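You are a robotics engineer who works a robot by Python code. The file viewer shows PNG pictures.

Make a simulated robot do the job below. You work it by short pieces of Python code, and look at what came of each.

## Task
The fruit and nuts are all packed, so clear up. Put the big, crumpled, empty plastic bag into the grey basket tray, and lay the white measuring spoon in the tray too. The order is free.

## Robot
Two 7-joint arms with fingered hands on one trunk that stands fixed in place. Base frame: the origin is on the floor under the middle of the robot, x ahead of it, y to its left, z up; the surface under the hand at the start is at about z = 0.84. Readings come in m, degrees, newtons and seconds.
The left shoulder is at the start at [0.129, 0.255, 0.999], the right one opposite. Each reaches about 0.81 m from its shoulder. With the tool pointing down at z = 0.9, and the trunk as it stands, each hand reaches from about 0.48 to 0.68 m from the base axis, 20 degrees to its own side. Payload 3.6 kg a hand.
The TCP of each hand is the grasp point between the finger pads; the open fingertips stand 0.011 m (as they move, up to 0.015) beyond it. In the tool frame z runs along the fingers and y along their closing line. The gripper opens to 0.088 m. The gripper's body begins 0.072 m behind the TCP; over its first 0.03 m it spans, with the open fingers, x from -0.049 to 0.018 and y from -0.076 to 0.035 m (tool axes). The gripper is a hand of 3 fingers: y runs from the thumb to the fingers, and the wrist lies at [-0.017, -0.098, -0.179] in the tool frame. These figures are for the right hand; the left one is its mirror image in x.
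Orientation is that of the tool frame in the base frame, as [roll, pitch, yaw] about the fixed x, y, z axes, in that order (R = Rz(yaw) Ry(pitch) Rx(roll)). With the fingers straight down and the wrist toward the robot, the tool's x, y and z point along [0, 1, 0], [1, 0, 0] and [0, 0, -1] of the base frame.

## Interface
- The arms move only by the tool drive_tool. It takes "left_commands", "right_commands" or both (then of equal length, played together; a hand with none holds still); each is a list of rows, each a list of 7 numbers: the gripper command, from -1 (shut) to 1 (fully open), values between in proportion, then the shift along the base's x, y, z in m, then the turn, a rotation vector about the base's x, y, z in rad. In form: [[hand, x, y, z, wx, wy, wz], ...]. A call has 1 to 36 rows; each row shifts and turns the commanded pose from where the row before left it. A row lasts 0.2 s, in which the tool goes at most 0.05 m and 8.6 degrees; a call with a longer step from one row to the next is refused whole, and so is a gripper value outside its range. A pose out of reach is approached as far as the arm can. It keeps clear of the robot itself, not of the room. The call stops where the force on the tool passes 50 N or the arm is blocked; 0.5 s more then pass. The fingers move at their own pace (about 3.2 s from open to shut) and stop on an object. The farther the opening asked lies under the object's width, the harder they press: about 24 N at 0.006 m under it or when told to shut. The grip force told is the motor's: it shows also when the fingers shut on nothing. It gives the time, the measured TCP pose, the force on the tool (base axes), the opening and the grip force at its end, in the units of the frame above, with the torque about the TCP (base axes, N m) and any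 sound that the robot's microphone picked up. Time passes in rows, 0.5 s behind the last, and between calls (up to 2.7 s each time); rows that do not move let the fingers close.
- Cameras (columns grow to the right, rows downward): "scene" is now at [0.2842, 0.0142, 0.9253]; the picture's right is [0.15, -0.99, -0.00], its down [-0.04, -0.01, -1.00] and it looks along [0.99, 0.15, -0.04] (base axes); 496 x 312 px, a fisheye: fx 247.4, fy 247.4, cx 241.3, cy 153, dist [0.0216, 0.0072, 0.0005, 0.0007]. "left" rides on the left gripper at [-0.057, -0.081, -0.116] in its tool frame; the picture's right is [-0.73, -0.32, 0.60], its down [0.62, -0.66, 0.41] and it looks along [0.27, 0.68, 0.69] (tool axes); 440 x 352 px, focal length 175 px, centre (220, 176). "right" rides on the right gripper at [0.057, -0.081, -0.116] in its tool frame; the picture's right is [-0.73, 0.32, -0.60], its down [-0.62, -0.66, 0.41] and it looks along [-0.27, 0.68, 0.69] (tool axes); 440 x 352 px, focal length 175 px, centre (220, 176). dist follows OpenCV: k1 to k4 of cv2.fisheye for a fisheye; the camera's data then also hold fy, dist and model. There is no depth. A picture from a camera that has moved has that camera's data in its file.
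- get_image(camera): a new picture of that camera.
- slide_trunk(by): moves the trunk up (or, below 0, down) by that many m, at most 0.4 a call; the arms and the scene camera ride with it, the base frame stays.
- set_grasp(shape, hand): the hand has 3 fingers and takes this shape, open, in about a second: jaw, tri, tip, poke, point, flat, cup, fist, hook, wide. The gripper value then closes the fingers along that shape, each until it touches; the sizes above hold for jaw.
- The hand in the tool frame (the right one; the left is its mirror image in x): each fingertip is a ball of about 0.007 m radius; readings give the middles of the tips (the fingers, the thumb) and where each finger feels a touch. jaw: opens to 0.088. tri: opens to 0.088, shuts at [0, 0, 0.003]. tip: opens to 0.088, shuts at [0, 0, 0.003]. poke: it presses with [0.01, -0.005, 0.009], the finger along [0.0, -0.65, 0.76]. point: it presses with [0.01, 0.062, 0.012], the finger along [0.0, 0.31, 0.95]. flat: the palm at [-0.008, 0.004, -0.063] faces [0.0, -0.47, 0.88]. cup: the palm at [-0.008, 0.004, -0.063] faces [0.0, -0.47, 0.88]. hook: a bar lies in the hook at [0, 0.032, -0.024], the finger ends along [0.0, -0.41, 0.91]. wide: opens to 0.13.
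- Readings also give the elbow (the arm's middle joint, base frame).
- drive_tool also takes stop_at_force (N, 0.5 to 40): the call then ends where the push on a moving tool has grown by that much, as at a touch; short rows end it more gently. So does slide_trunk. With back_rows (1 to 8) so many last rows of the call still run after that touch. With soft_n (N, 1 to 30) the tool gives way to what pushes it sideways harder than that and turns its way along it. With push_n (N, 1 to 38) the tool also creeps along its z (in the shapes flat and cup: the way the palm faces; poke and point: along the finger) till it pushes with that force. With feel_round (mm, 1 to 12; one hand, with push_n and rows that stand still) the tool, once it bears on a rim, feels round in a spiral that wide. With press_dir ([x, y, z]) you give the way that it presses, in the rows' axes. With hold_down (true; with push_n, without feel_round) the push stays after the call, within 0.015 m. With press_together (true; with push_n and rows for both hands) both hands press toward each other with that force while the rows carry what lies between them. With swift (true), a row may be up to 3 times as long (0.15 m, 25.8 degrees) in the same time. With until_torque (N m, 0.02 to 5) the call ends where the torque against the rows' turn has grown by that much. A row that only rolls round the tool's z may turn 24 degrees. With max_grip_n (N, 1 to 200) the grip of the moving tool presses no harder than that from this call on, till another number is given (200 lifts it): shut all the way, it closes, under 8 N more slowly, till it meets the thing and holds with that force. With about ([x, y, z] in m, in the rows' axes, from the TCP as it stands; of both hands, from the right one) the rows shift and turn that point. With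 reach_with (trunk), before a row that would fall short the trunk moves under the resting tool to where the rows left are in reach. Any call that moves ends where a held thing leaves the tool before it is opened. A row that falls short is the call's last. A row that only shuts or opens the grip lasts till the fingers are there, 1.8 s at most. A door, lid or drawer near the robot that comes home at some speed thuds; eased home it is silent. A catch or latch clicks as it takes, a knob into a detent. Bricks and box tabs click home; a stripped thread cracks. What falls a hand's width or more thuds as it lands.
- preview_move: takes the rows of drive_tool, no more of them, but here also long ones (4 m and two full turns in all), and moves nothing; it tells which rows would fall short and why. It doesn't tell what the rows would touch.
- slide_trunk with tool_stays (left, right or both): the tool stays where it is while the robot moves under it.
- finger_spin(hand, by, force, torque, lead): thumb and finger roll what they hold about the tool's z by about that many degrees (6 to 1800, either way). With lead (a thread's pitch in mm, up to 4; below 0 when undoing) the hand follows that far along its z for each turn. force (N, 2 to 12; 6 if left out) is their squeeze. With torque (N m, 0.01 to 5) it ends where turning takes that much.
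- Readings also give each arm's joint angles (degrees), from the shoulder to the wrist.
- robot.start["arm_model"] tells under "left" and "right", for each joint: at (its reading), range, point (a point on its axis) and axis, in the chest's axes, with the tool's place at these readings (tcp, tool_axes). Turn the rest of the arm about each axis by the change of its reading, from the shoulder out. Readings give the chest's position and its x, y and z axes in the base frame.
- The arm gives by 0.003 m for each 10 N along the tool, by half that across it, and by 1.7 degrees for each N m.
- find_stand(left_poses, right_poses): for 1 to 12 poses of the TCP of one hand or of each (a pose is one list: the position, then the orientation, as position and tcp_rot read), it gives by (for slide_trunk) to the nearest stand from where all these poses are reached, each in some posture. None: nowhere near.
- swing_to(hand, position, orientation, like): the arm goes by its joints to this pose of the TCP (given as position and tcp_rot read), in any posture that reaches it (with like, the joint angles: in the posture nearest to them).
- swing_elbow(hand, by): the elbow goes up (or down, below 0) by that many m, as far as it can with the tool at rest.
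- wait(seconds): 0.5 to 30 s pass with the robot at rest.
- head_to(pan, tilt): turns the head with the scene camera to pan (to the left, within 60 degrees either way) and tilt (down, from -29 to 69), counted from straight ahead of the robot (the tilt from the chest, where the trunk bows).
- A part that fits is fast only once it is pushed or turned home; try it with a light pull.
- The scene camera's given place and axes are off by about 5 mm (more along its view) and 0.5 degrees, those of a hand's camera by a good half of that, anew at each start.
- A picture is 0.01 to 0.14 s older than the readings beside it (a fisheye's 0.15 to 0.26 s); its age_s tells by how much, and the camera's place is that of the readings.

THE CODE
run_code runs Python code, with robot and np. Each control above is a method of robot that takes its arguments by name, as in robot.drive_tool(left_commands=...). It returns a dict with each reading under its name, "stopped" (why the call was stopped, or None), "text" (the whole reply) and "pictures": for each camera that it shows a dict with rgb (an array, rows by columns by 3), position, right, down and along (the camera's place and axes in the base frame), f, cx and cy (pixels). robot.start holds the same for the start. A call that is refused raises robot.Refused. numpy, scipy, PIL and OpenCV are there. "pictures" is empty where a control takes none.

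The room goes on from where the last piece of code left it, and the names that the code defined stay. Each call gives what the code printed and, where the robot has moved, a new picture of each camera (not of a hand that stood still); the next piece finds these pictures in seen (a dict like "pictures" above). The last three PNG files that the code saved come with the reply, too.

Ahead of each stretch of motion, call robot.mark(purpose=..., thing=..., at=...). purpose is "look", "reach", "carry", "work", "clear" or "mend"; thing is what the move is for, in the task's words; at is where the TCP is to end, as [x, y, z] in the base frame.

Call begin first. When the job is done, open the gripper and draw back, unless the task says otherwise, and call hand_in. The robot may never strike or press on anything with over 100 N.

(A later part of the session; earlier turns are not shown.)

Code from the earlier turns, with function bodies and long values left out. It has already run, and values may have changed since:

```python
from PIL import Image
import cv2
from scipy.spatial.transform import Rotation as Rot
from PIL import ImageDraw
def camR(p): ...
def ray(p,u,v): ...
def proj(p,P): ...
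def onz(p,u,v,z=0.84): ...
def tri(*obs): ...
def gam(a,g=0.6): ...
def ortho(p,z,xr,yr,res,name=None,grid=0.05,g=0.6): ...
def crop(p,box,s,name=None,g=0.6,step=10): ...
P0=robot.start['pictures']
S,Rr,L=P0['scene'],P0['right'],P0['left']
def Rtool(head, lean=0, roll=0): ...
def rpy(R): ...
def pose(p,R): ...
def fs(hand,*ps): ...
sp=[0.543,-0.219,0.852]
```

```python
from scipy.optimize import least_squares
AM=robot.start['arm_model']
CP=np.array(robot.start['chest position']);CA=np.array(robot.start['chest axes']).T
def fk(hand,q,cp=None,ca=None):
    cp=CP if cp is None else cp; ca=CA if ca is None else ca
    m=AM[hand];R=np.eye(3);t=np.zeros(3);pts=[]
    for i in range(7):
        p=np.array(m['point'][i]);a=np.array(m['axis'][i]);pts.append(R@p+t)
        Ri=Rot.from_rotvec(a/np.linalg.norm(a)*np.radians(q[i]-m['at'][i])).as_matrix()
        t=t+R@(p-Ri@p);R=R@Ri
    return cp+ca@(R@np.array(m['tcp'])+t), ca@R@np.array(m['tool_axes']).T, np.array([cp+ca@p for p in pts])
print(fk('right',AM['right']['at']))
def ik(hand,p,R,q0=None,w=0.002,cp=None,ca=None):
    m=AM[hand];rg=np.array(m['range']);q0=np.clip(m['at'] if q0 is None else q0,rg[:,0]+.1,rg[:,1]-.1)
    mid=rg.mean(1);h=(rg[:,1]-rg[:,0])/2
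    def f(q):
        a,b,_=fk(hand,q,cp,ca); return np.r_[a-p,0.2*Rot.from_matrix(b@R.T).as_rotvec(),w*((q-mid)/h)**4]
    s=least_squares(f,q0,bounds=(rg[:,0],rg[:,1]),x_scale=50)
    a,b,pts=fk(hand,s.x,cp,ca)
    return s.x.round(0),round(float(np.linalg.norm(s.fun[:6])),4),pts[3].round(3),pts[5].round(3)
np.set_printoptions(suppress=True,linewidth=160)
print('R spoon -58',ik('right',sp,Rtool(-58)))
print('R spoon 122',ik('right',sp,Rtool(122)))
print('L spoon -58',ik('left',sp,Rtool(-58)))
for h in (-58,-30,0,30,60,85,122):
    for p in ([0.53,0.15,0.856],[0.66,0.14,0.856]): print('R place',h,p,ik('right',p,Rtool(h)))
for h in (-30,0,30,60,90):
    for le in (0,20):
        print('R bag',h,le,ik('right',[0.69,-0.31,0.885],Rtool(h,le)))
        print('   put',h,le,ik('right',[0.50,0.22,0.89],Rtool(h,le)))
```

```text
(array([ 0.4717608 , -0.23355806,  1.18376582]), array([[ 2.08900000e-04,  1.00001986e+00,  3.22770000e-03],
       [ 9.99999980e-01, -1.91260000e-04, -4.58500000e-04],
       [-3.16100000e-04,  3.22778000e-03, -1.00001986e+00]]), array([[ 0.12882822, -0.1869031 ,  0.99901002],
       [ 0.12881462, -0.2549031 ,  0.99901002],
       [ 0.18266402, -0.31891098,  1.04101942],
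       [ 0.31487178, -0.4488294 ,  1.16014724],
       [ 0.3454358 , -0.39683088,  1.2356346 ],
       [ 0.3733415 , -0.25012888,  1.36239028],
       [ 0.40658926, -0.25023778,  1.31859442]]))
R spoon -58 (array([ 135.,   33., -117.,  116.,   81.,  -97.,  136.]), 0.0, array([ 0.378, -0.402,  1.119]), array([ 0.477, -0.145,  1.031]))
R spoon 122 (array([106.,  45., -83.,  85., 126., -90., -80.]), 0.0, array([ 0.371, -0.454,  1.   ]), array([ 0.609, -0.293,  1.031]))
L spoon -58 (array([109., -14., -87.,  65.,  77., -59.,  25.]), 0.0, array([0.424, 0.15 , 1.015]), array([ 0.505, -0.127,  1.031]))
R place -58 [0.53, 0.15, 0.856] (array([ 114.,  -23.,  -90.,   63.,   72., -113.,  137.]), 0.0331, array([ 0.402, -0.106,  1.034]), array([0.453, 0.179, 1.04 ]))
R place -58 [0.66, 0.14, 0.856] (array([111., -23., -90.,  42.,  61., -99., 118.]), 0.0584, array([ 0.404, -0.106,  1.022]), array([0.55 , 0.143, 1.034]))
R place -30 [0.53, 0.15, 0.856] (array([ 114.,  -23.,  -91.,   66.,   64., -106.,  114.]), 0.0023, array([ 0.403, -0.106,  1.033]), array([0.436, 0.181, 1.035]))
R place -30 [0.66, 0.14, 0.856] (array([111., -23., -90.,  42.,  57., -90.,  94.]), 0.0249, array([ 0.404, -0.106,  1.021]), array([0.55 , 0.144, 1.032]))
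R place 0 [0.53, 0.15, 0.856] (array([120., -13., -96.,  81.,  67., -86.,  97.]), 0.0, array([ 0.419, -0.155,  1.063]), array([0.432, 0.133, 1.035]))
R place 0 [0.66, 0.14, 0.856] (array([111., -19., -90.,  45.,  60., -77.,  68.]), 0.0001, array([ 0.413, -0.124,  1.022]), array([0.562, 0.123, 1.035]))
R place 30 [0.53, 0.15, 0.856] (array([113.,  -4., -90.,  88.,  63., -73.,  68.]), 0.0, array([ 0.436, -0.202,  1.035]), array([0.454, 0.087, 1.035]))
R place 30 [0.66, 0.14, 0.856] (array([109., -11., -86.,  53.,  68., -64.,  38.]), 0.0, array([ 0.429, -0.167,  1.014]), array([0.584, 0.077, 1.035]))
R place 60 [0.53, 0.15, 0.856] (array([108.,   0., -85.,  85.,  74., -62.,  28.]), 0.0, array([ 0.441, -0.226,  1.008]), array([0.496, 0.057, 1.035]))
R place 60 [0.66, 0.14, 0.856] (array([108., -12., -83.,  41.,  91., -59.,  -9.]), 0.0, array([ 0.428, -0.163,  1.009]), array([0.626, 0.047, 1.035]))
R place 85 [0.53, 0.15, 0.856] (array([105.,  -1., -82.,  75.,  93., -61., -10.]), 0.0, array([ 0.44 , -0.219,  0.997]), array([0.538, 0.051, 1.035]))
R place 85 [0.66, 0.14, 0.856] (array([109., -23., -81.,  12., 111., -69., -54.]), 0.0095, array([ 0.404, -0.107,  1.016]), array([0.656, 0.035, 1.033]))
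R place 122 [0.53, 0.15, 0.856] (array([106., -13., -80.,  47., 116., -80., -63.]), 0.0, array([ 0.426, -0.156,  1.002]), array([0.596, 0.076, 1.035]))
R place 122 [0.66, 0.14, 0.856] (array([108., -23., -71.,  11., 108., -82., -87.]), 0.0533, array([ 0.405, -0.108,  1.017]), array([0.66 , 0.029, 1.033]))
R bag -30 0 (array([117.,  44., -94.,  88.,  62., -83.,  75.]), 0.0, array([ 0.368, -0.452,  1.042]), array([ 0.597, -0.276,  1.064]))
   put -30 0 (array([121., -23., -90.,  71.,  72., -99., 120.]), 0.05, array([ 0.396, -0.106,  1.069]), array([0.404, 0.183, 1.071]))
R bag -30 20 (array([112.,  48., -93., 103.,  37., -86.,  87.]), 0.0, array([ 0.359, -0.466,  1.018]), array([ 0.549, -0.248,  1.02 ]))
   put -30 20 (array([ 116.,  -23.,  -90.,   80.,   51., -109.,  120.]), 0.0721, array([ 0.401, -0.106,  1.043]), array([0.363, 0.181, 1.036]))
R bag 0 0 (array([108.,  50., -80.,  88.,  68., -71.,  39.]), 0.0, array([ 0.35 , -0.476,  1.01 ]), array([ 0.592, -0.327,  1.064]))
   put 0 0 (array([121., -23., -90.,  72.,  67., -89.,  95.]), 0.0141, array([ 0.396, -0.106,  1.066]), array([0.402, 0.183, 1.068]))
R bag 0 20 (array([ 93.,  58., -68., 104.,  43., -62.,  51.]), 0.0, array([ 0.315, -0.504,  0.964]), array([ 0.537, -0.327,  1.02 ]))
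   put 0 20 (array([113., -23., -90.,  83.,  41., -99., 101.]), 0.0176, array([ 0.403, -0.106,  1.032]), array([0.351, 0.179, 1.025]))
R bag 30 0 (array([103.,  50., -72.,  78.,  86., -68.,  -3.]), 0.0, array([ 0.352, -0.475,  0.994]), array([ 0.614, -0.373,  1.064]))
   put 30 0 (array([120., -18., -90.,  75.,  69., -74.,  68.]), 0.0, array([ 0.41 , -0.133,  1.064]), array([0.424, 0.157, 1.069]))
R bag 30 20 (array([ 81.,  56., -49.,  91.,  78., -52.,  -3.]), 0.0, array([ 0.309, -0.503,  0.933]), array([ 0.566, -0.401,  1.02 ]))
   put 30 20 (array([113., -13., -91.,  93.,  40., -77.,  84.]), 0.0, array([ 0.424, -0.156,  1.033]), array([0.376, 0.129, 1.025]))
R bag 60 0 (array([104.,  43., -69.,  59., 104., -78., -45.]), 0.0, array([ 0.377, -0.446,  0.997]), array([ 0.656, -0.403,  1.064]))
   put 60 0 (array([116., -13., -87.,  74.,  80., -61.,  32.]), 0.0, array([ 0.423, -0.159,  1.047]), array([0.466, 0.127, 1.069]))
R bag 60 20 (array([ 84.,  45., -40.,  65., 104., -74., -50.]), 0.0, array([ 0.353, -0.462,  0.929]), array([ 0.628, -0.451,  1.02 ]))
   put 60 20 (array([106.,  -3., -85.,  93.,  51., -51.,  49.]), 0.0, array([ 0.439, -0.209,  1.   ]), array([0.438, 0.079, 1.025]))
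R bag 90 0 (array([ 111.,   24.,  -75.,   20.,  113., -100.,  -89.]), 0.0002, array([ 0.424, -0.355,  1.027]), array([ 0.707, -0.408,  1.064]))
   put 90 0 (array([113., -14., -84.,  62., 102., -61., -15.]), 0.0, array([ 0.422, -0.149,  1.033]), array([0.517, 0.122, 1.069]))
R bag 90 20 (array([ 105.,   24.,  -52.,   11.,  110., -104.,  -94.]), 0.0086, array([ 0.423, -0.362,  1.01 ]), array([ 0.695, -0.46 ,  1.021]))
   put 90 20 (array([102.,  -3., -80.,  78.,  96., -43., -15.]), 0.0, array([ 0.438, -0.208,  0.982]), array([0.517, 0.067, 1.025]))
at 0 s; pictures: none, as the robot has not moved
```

```python
from scipy.spatial.transform import Slerp
from scipy.interpolate import CubicSpline, PchipInterpolator
last=robot.start
def cur(hand='right'): return np.array(last[hand+'_position']),Rot.from_euler('xyz',last[hand+'_tcp_rot'],degrees=True).as_matrix()
def gw(w): return float(np.clip(2*w/0.088-1,-1,1))
def mkrows(ps,Rs,gs):
    rows=[]
    for i in range(1,len(ps)):
        rows.append([float(gs[i])]+[float(x) for x in ps[i]-ps[i-1]]+[float(x) for x in Rot.from_matrix(Rs[i]@Rs[i-1].T).as_rotvec()])
    a=np.array(rows); print('rows',len(rows),'max step',np.linalg.norm(a[:,1:4],axis=1).max().round(4),'max turn',np.degrees(np.linalg.norm(a[:,4:],axis=1).max()).round(1))
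    return rows
def ease(n,a=0.3):
    t=(np.arange(n)+.5)/n; v=np.minimum(1,np.minimum(t,1-t)/a); return np.r_[0,np.cumsum(v)/v.sum()]
def bez(C,s):
    C=[np.array(c,float) for c in C]
    while len(C)>1: C=[(1-s)*a+s*b for a,b in zip(C[:-1],C[1:])]
    return C[0]
def path(ctrl,R1,n,g0,g1=None,hand='right',rot_span=(0,1),full=False):
    p0,R0=cur(hand); g1=g0 if g1 is None else g1
    u=np.linspace(0,1,400);B=np.array([bez([p0]+list(ctrl),x) for x in u]);Ls=np.r_[0,np.cumsum(np.linalg.norm(np.diff(B,axis=0),axis=1))]
    s=ease(n); ps=np.c_[[np.interp(s*Ls[-1],Ls,B[:,k]) for k in range(3)]].T
    sr=np.clip((s-rot_span[0])/(rot_span[1]-rot_span[0]),0,1)
    Rs=Slerp([0,1],Rot.from_matrix([R0,R1]))(sr).as_matrix()
    rows=mkrows(ps,Rs,np.clip(g0+(g1-g0)*np.linspace(0,1,n+1),-1,1))
    return (rows,ps,Rs) if full else rows
def go(rows,hand='right',**k):
    global last
    last=robot.drive_tool(**{hand+'_commands':rows},**k)
    print('stopped:',last['stopped']); print('\n'.join(l for l in last['text'].split('\n') if not l.startswith('left' if hand=='right' else 'right')))
    return last
neck=np.array([0.5561,-0.211]);end=np.array([0.496,-0.249]);ax=(neck-end)/np.linalg.norm(neck-end)
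hs=np.degrees(np.arctan2(ax[1],ax[0]))-90; gp=neck-0.02*ax; print(hs,gp)
rows=path([[gp[0],gp[1],1.08],[gp[0],gp[1],0.95]],Rtool(hs),12,1,gw(0.034))
print(robot.preview_move(right_commands=rows+[[gw(0.034),0,0,-0.095,0,0,0]])['text'])
```

```text
-57.69567014829196 [ 0.53919557 -0.22168832]
rows 12 max step 0.0288 max turn 6.8
every row is in reach
right fingertips at the last pose, as now bent (base frame): [[0.574, -0.26, 0.853], [0.557, -0.27, 0.853], [0.511, -0.179, 0.855]]
at 0 s; pictures: scene
```

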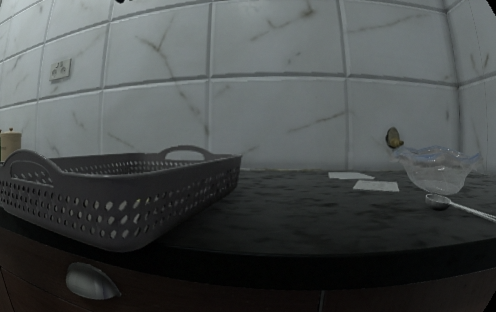

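```python
robot.mark(purpose='reach',thing='white measuring spoon',at=[float(gp[0]),float(gp[1]),0.855])
go(rows)
P1={k:robot.get_image(camera=k)['pictures'][k] for k in ('right','scene')}
crop(P1['right'],(0,0,440,352),3,'c_r.png',step=20)
ortho(P1['right'],0.85,(0.46,0.62),(-0.30,-0.14),0.0002,'o_r.png',grid=0.01)
ortho(P1['right'],0.905,(0.55,0.95),(-0.55,-0.15),0.0004,'o_r2.png',grid=0.02)
```

```text
stopped: None
t: 3.5
right_position: [0.5392, -0.2218, 0.9503]
right_tcp_rot: [-180.0, 0.1, 32.1]
right_ft_force: [0.6, 0.1, -0.2]
right_wrist_torque: [0.0, -0.02, -0.02]
right_width: 0.033
right_grip_force: 0.0
right_shape: jaw
right_fingertips: [[0.01, 0.0239, 0.004], [-0.0104, 0.0244, 0.0037], [-0.0003, -0.0256, 0.0026]]
right_joint angles: [146.0, 34.3, -111.7, 113.1, 91.2, -103.7, 126.7]
right_elbow: [0.3478, -0.4083, 1.1665]
right joints allow a turn about the tool's z of: [80.0, -270.0]
trunk travel left (down, up): [-0.146, 0.611]
chest position: [0.1147, 0.0004, 1.0033]
chest axes: [[0.9574, 0.0, -0.2889], [0.0, 1.0, -0.0002], [0.2889, 0.0002, 0.9574]]
head pan, tilt: [8.7, 2.0]
at 4 s; pictures: scene, right, c_r.png, o_r.png, o_r2.png
```

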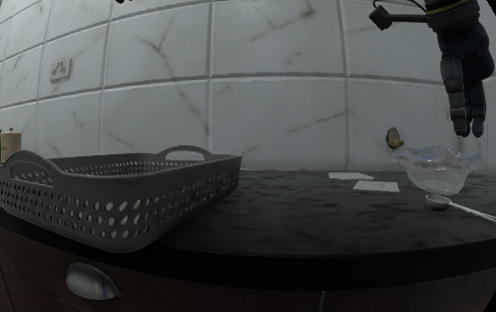

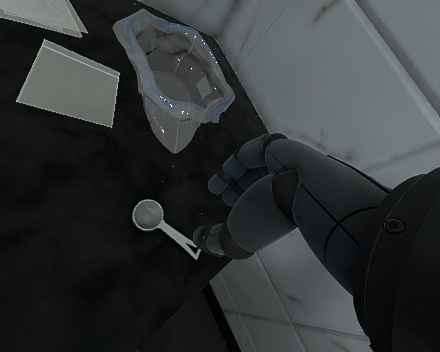

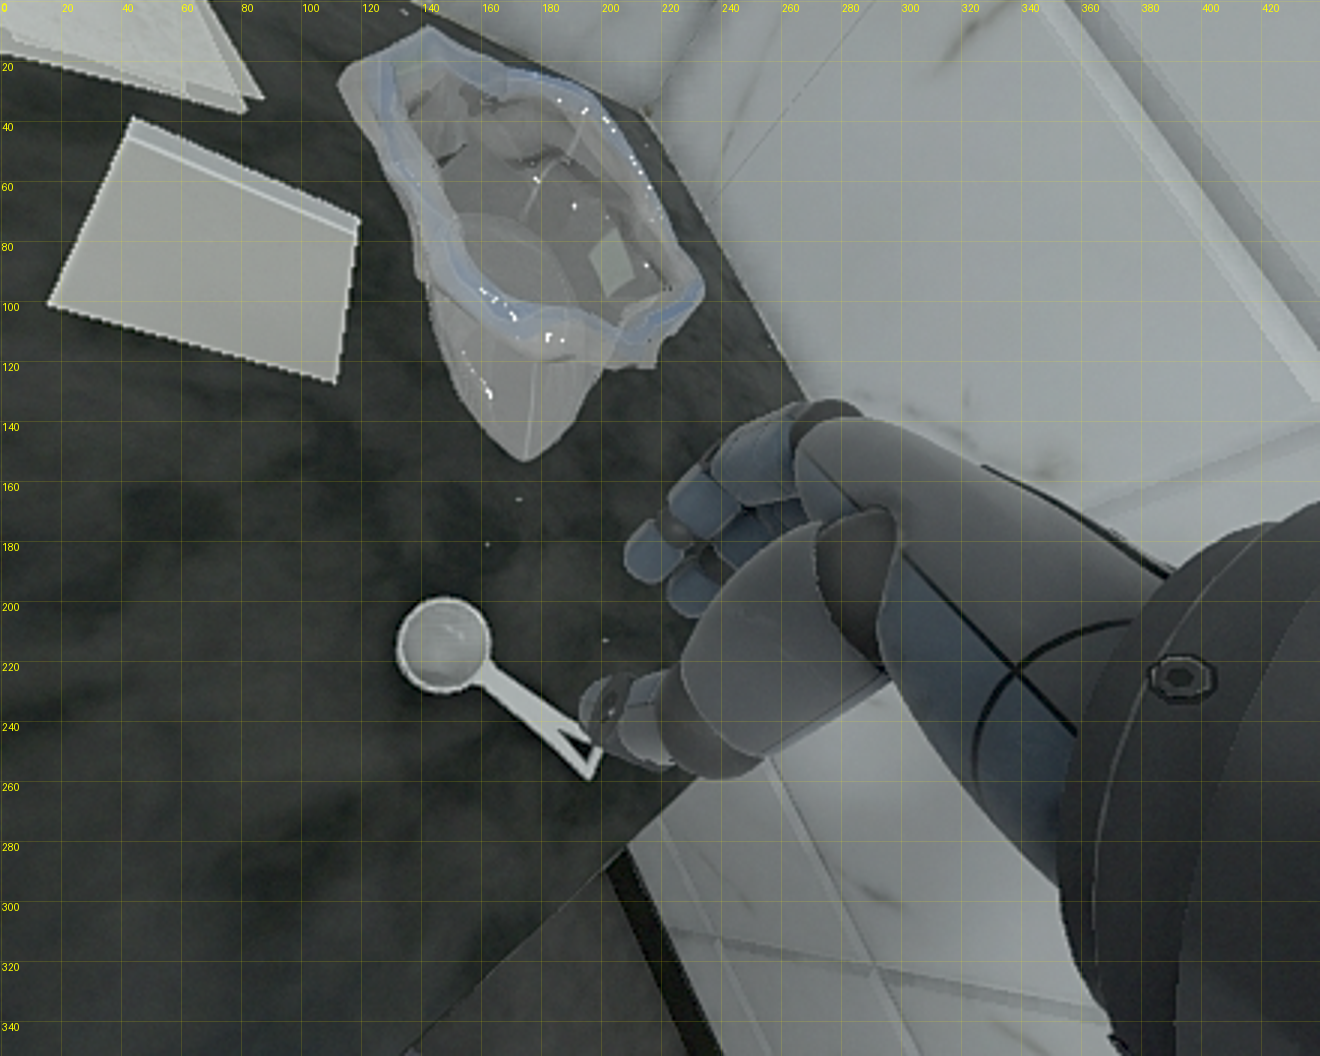

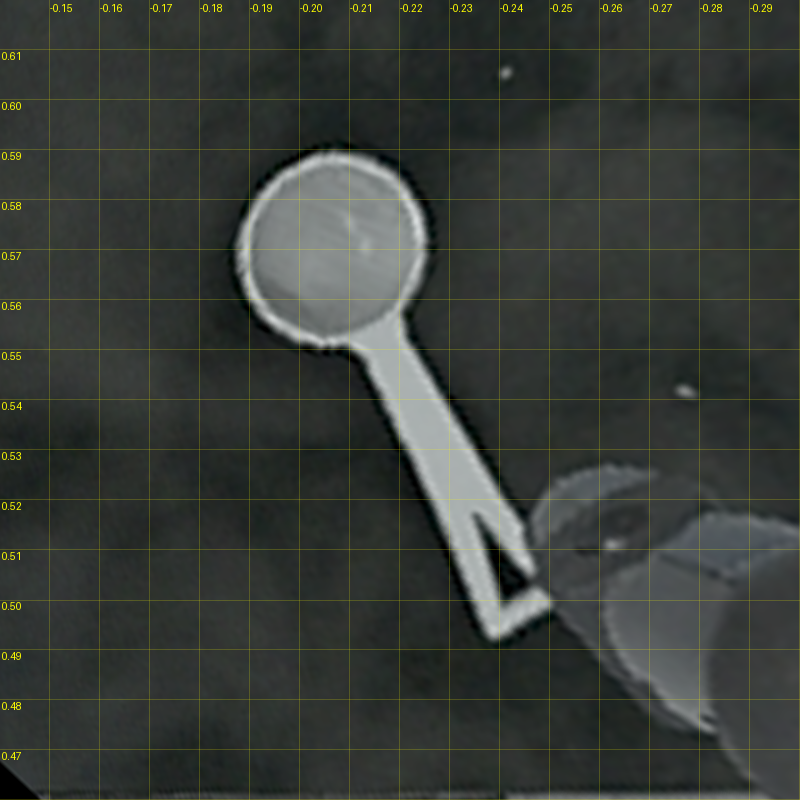

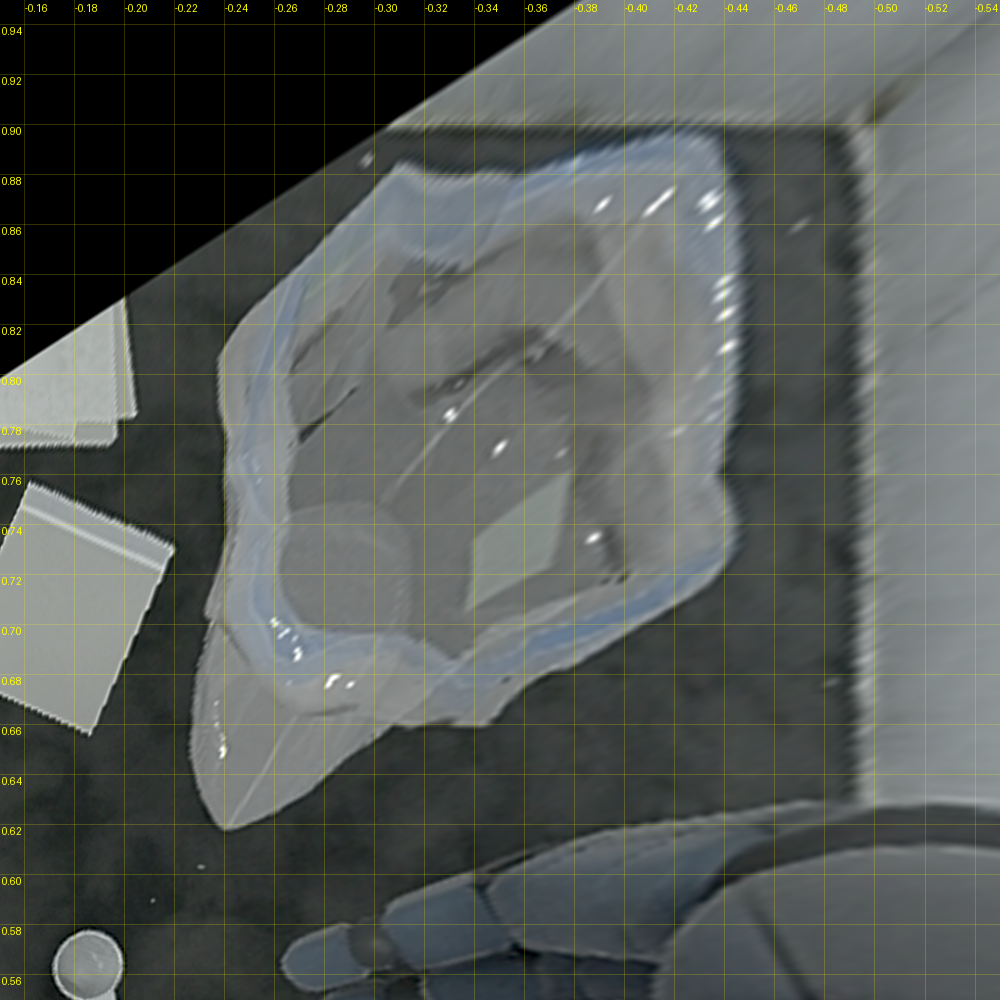

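```python
R1=P1['right']
print('speck',tri((Rr,167,193),(R1,172.5,166)),tri((Rr,163,208),(R1,162,181)),tri((Rr,161,238),(R1,201.3,213)))
b=proj(R1,[0.5700,-0.2063,0.85])[0];print('bowl',tri((Rr,142.5,209.3),(R1,*b)),tri((Rr,142.5,209.3),(R1,*b),(S,437.8,198)))
b=proj(R1,[0.5178,-0.2352,0.85])[0];print('hole',tri((Rr,139.7,236),(R1,*b)),tri((Rr,139.7,236),(R1,*b),(S,482,214)))
print('bag tip',tri((Rr,181,204.5),(R1,174.5,153)),tri((Rr,181,204.5),(R1,174.5,153),(S,447,193)))
print('label',tri((Rr,229,191.5),(R1,196,86.5)),tri((Rr,236.5,191.3),(R1,205,75.5)),tri((Rr,233,199.5),(R1,211,90)))
crop(R1,(100,0,250,160),7,'c_r.png',g=0.8)
crop(P1['scene'],(380,130,496,225),10,'c_s.png',g=1.0)
```

```text
speck (array([ 0.5995, -0.2175,  0.9286]), [0.0047, 0.0047]) (array([ 0.6068, -0.2429,  0.8474]), [0.0006, 0.0006]) (array([ 0.5417, -0.2819,  0.8433]), [0.0001, 0.0001])
bowl (array([ 0.5687, -0.2021,  0.8609]), [0.0, 0.0]) (array([ 0.5702, -0.202 ,  0.8573]), [0.0003, 0.0018, 0.002])
hole (array([ 0.5179, -0.2347,  0.851 ]), [0.0, 0.0]) (array([ 0.5183, -0.2357,  0.8467]), [0.0009, 0.0013, 0.0008])
bag tip (array([ 0.6435, -0.2789,  0.8528]), [0.0008, 0.0008]) (array([ 0.6472, -0.2803,  0.8468]), [0.0005, 0.0031, 0.0031])
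label (array([ 0.7933, -0.4057,  0.8558]), [0.0045, 0.0045]) (array([ 0.8019, -0.423 ,  0.8769]), [0.0016, 0.0016]) (array([ 0.7667, -0.4236,  0.872 ]), [0.0006, 0.0006])
at 4 s; pictures: c_r.png, c_s.png
```

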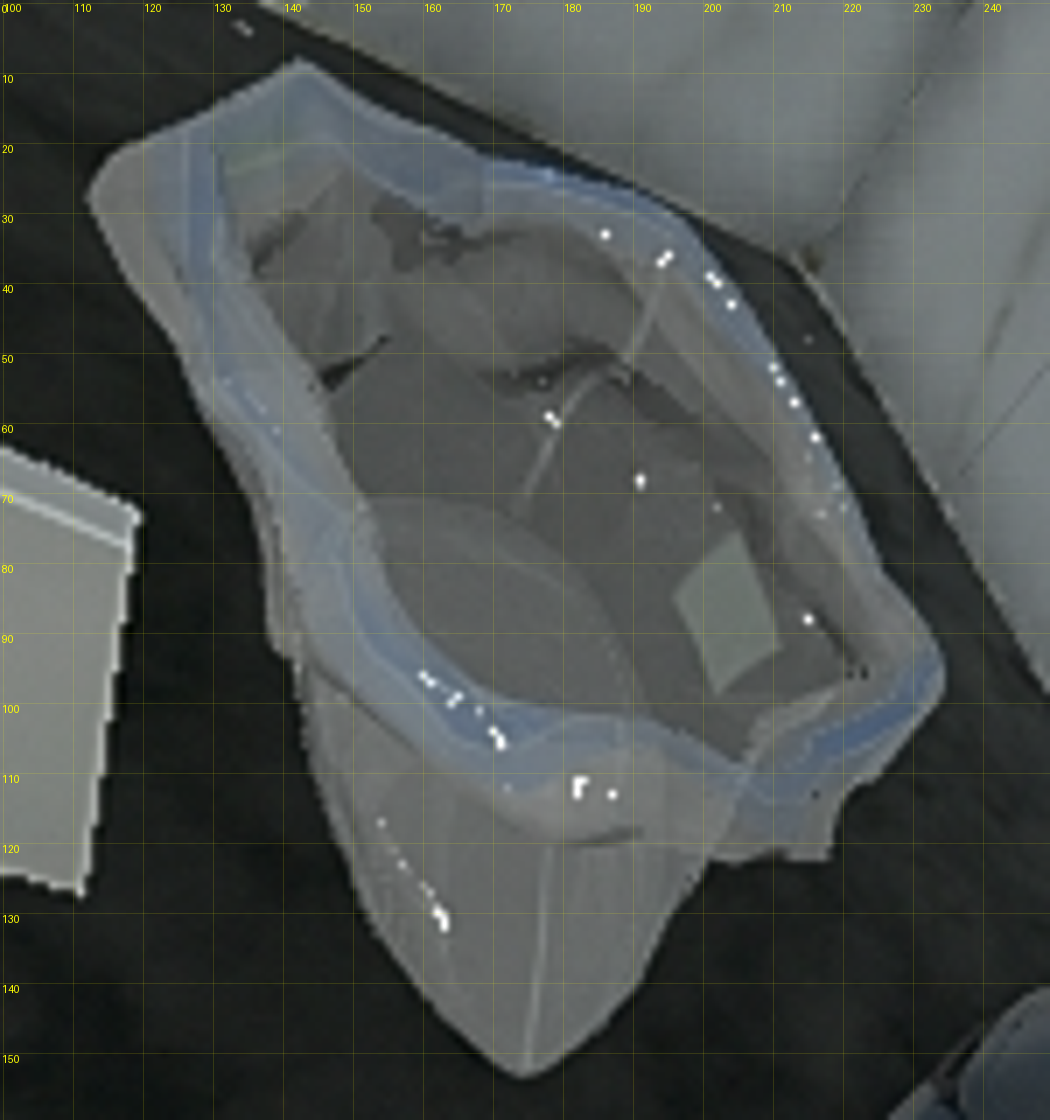

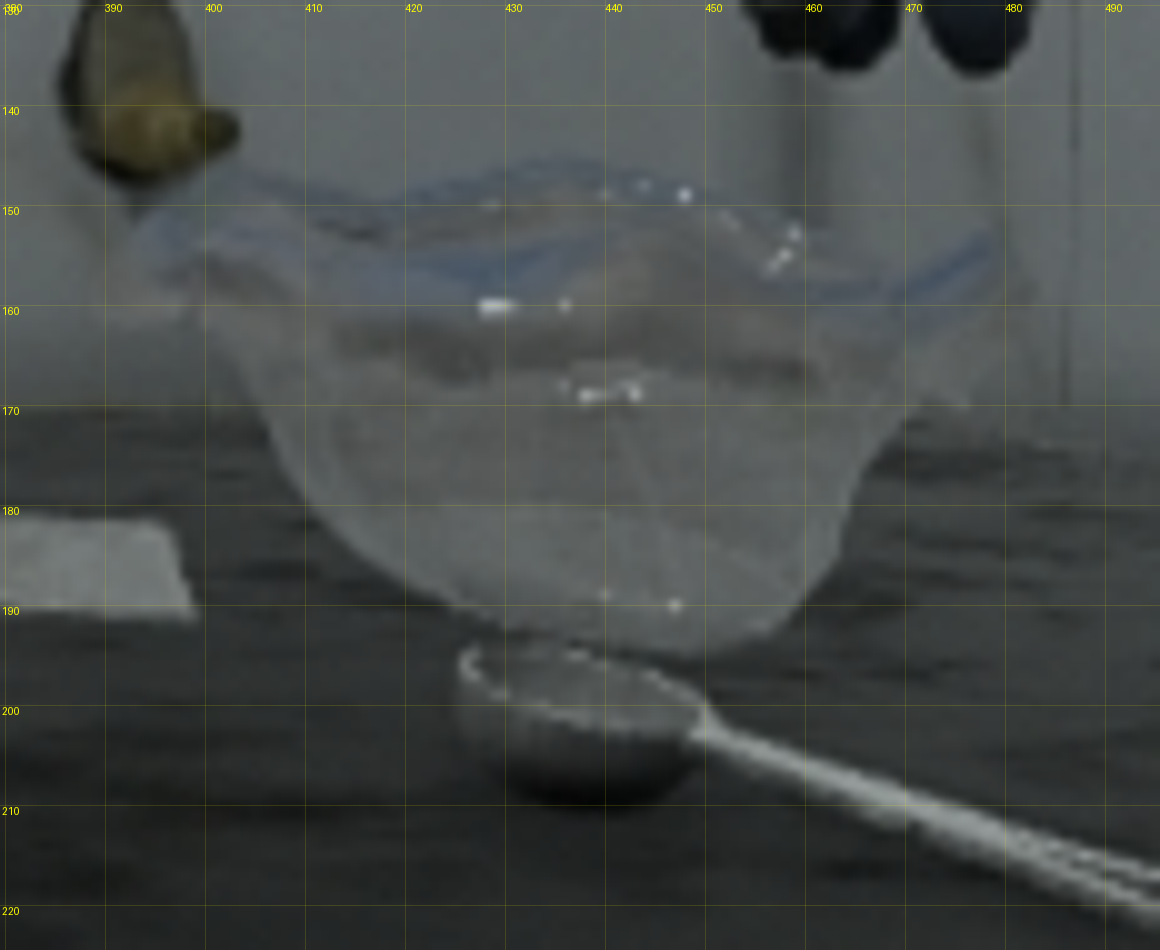

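```python
def tips(hand='right'):
    p,R=cur(hand); return p+np.array(last[hand+'_fingertips'])@R.T
def overlay(p,box,s,pts,r=0.007,name='ov.png',g=0.6,step=10):
    im=crop(p,box,s,g=g,step=step);d=ImageDraw.Draw(im)
    for P in pts:
        v=P-p['position'];v/=np.linalg.norm(v);a=np.cross(v,[0.1,0.2,1]);a/=np.linalg.norm(a);b=np.cross(v,a)
        c=proj(p,np.array([P+r*(np.cos(t)*a+np.sin(t)*b) for t in np.linspace(0,2*np.pi,30)]))
        d.line([tuple((x-box[:2]+.5)*s) for x in c],fill=(255,0,0))
    im.save(name)
print(tips())
overlay(P1['scene'],(436,100,496,150),14,tips(),name='ov_s.png')
overlay(R1,(180,160,260,270),8,tips(),name='ov_r.png')
```

```text
[[ 0.56036572 -0.23673595  0.94628255]
 [ 0.5433506  -0.24799974  0.94661816]
 [ 0.52533822 -0.20027551  0.94770053]]
at 4 s; pictures: ov_s.png, ov_r.png
```

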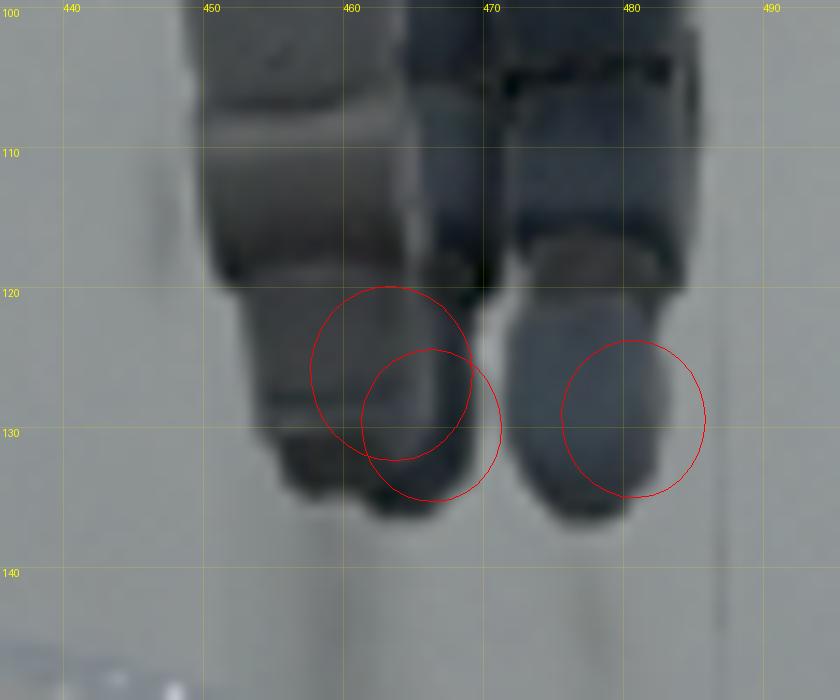

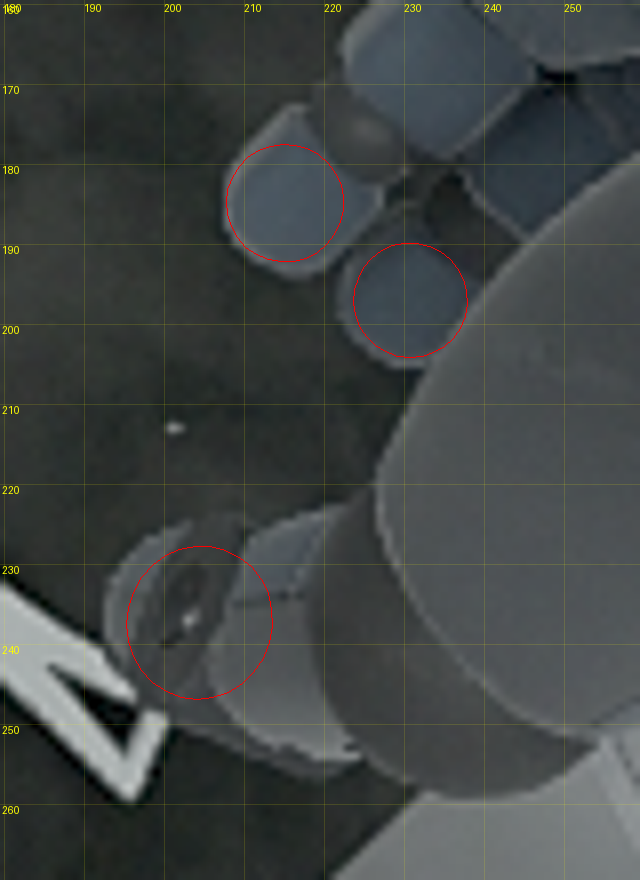

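```python
gp3=np.array([0.5375,-0.2218,0.8555])
robot.mark(purpose='reach',thing='white measuring spoon',at=gp3.tolist())
go(path([gp3],Rtool(-57.5),7,gw(0.034)))
P2={k:robot.get_image(camera=k)['pictures'][k] for k in ('right','scene')}
overlay(P2['right'],(120,120,300,300),5,tips(),name='ov_r.png')
crop(P2['scene'],(410,170,496,235),12,'c_s.png')
```

```text
rows 7 max step 0.0193 max turn 0.1
stopped: None
t: 5.3
right_position: [0.5377, -0.2223, 0.8568]
right_tcp_rot: [179.8, -0.1, 32.6]
right_ft_force: [0.3, -0.5, 0.4]
right_wrist_torque: [0.02, 0.01, -0.01]
right_width: 0.033
right_grip_force: 0.1
right_shape: jaw
right_fingertips: [[0.01, 0.0239, 0.004], [-0.0104, 0.0244, 0.0037], [-0.0003, -0.0256, 0.0026]]
right_joint angles: [136.6, 34.0, -117.6, 119.1, 81.3, -97.1, 136.4]
right_elbow: [0.373, -0.4101, 1.1242]
right joints allow a turn about the tool's z of: [70.0, -280.0]
trunk travel left (down, up): [-0.146, 0.611]
chest position: [0.1138, 0.001, 1.0041]
chest axes: [[0.9575, -0.0001, -0.2883], [0.0, 1.0, -0.0002], [0.2883, 0.0002, 0.9575]]
head pan, tilt: [8.7, 2.0]
at 5 s; pictures: scene, right, ov_r.png, c_s.png
```

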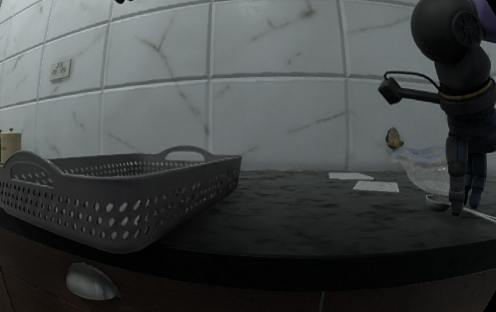

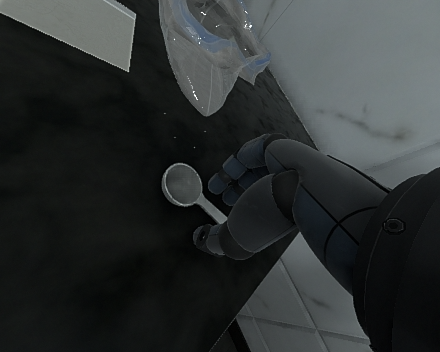

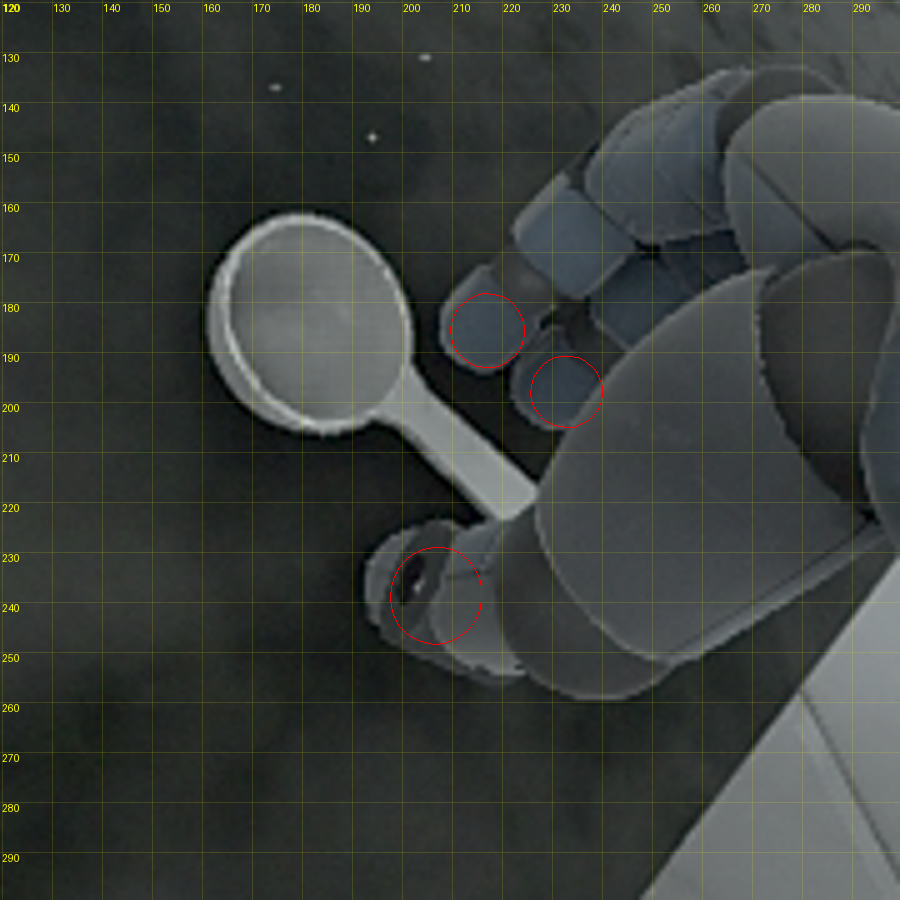

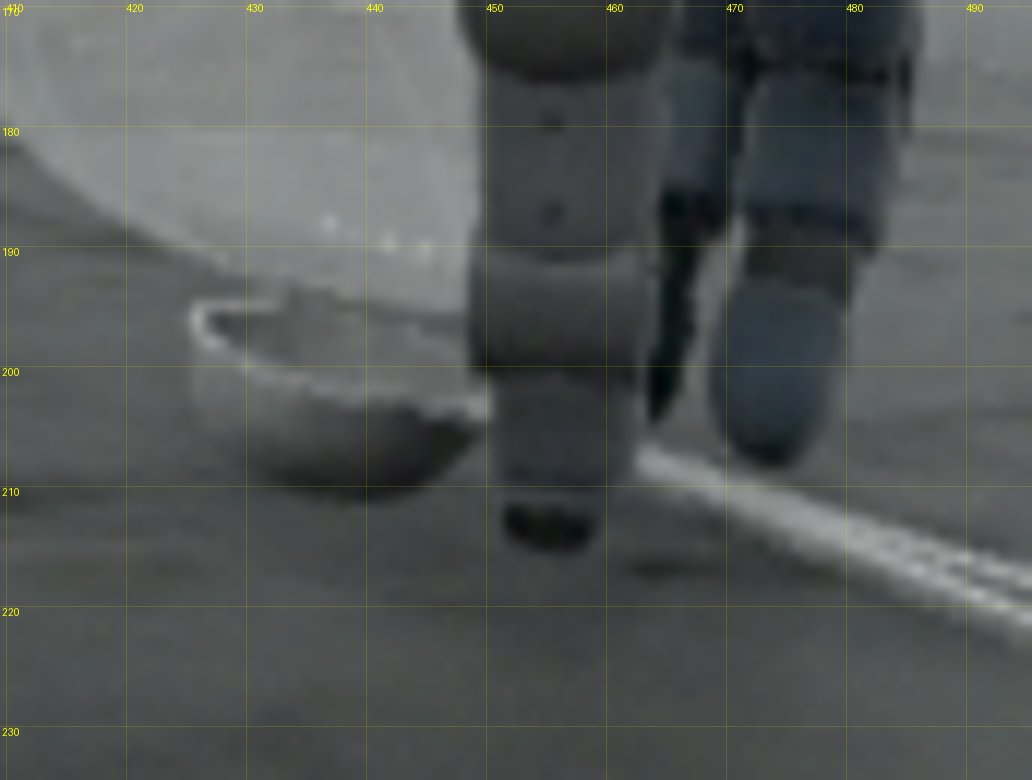

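```python
robot.mark(purpose='reach',thing='white measuring spoon',at=[0.5375,-0.2218,0.854])
go([[gw(0.028),0,0,-0.0015,0,0,0],[gw(0.022),0,0,-0.001,0,0,0],[-1,0,0,0,0,0,0],[-1,0,0,0,0,0,0]],max_grip_n=8)
P3={k:robot.get_image(camera=k)['pictures'][k] for k in ('right','scene')}
overlay(P3['right'],(120,120,300,300),5,tips(),name='ov_r.png')
crop(P3['scene'],(410,170,496,235),12,'c_s.png')
```

```text
stopped: None
t: 7.3
right_position: [0.5371, -0.2221, 0.8552]
right_tcp_rot: [179.8, -0.1, 32.6]
right_ft_force: [0.3, 0.2, 1.5]
right_mean force: [-0.26, 0.15, 1.12]
right_wrist_torque: [0.08, 0.02, 0.02]
right_width: 0.0092
right_grip_force: 7.6
right_shape: jaw
right_fingertips: [[0.0099, 0.0099, 0.0034], [-0.0103, 0.0095, 0.0028], [0.0007, -0.0127, 0.0015]]
right_touch: [[0.0106, 0.0052, 0.0033], [-0.0085, 0.0049, 0.0045], [0.0001, -0.0074, 0.0052]]
right_joint angles: [136.4, 34.0, -117.6, 119.1, 81.1, -97.0, 136.5]
right_elbow: [0.373, -0.4101, 1.1242]
right joints allow a turn about the tool's z of: [70.0, -280.0]
trunk travel left (down, up): [-0.146, 0.611]
chest position: [0.1136, 0.0011, 1.0041]
chest axes: [[0.9576, -0.0001, -0.2881], [0.0, 1.0, -0.0003], [0.2881, 0.0003, 0.9576]]
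head pan, tilt: [8.7, 2.0]
at 7 s; pictures: scene, right, ov_r.png, c_s.png
```

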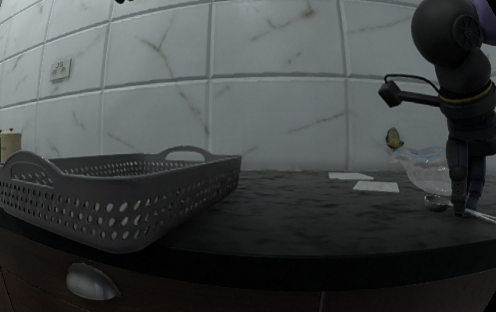

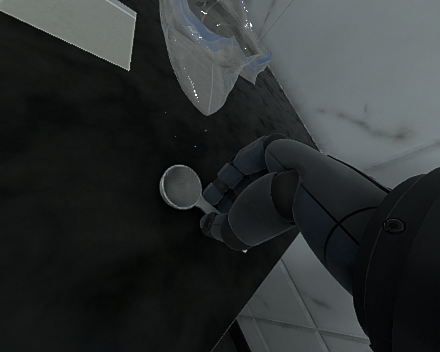

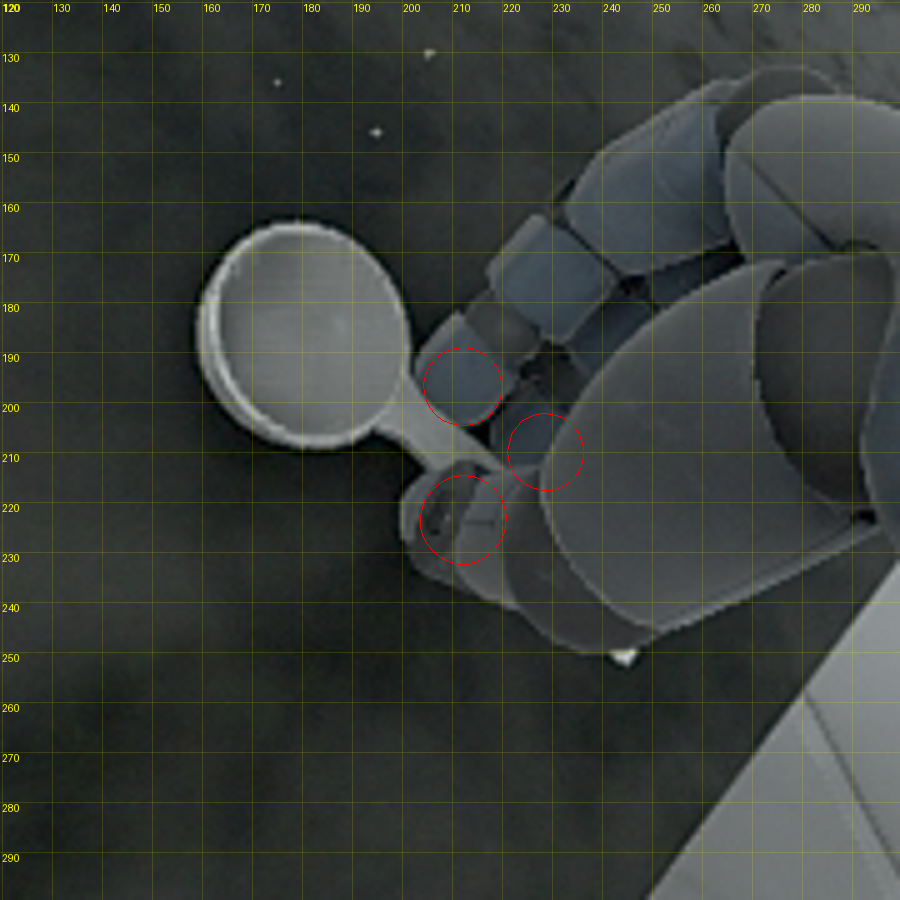

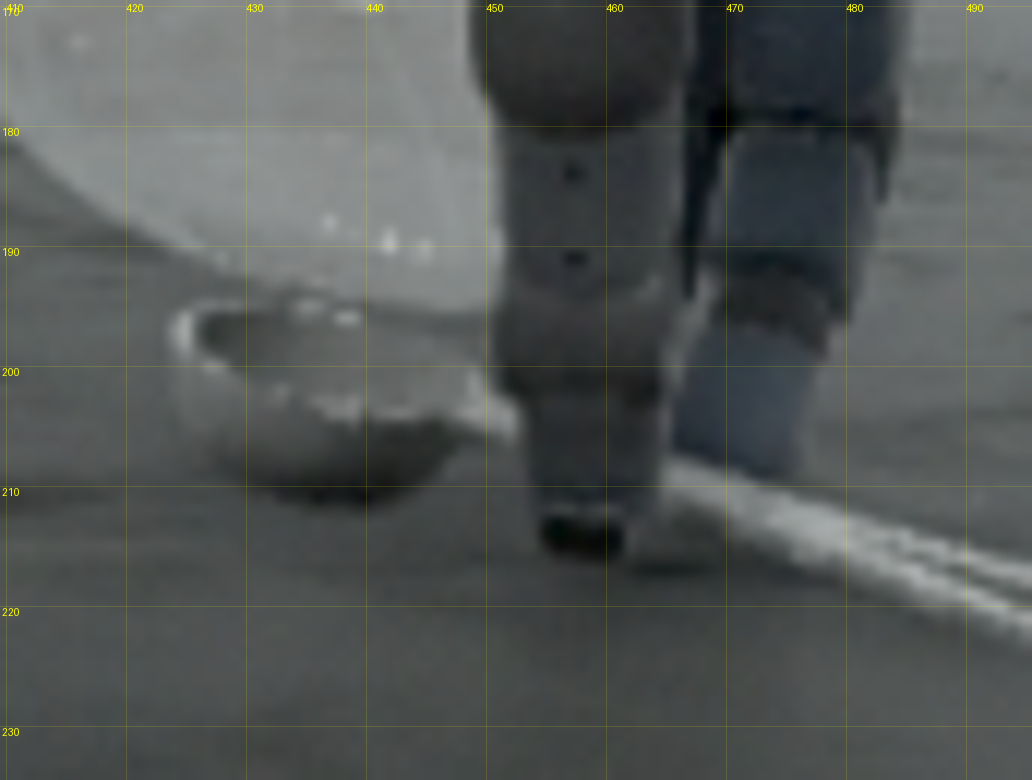

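```python
def fixS(p):
    # small correction of the scene camera from the fingertip check
    q=dict(p); o,d_obs=ray(P1['scene'],477.2,130.7); o,d_true=ray(P1['scene'],480.7,129.4)
    Rc=Rot.from_rotvec(np.cross(d_obs,d_true)).as_matrix()
    for k in ('right','down','along'): q[k]=Rc@p[k]
    return q
S1=fixS(P1['scene']);R2=P2['right']
crop(R2,(150,0,285,125),8,'c_r.png',g=0.7)
def inpoly(p,poly,P,outside_ok=True):
    m=np.zeros((p['rgb'].shape[0]*4,p['rgb'].shape[1]*4),np.uint8);cv2.fillPoly(m,[np.round((np.array(poly)+.5)*4).astype(np.int32)],1)
    uv=np.round((proj(p,P)+.5)*4).astype(int);ok=(uv[:,0]>=2)&(uv[:,0]<m.shape[1]-2)&(uv[:,1]>=2)&(uv[:,1]<m.shape[0]-2)
    r=np.full(len(P),outside_ok);r[ok]=m[uv[ok,1],uv[ok,0]]>0;return r
polS=[(385,149),(392,147),(402,146),(416,149),(435,144.5),(450,149),(460,152),(470,154),(478,152),(483,160),(477,171),(471,170),(466,177),(463,185),(457,193),(448,195.5),(430,193),(418,187),(410,180),(403,166),(399,161),(389,161)]
pol1=[(112,27),(116,21),(142,8),(168,22),(185,24),(197,31),(216,60),(225,82),(234,94),(233,100),(219,114),(217,123),(200,123),(190,141),(180,151),(174,154),(165,148),(152,132),(144,113),(141,95),(137,92),(135,72),(124,48)]
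pol0=[(180,204),(182,189),(190,180),(190,172),(196,166),(197,160),(202,158),(207,151),(221,152),(226,156),(234,147),(240,140),(300,140),(300,230),(226,212),(222,209),(217,212),(210,207),(190,208)]
xs=np.arange(0.6,1.0,0.002);ys=np.arange(-0.5,-0.2,0.002);X,Y=np.meshgrid(xs,ys,indexing='ij')
hull={}
im=Image.new('RGB',(800,1000));d=ImageDraw.Draw(im)
def px(x,y): return ((-0.18-y)/0.0004,(1.0-x)/0.0004)
for x in np.arange(0.6,1.0,0.02): d.line([px(x,-0.18),px(x,-0.5)],fill=(50,50,50));d.text(px(x,-0.18),'%.2f'%x)
for y in np.arange(-0.5,-0.18,0.02): d.line([px(0.6,y),px(1,y)],fill=(50,50,50));d.text(px(1,y),'%.2f'%y)
for z,c in zip((0.847,0.86,0.873,0.89,0.905),('red','orange','yellow','green','cyan')):
    P=np.c_[X.ravel(),Y.ravel(),np.full(X.size,z)]
    m=(inpoly(S1,polS,P)&inpoly(R1,pol1,P)&inpoly(Rr,pol0,P)).reshape(X.shape).astype(np.uint8)
    cs=max(cv2.findContours(m,cv2.RETR_EXTERNAL,cv2.CHAIN_APPROX_NONE)[0],key=len)[:,0]
    hull[z]=np.c_[xs[cs[:,1]],ys[cs[:,0]]]; d.line([px(*q) for q in hull[z]],fill=c)
im.save('hull.png')
```

```text
at 7 s; pictures: c_r.png, hull.png
```

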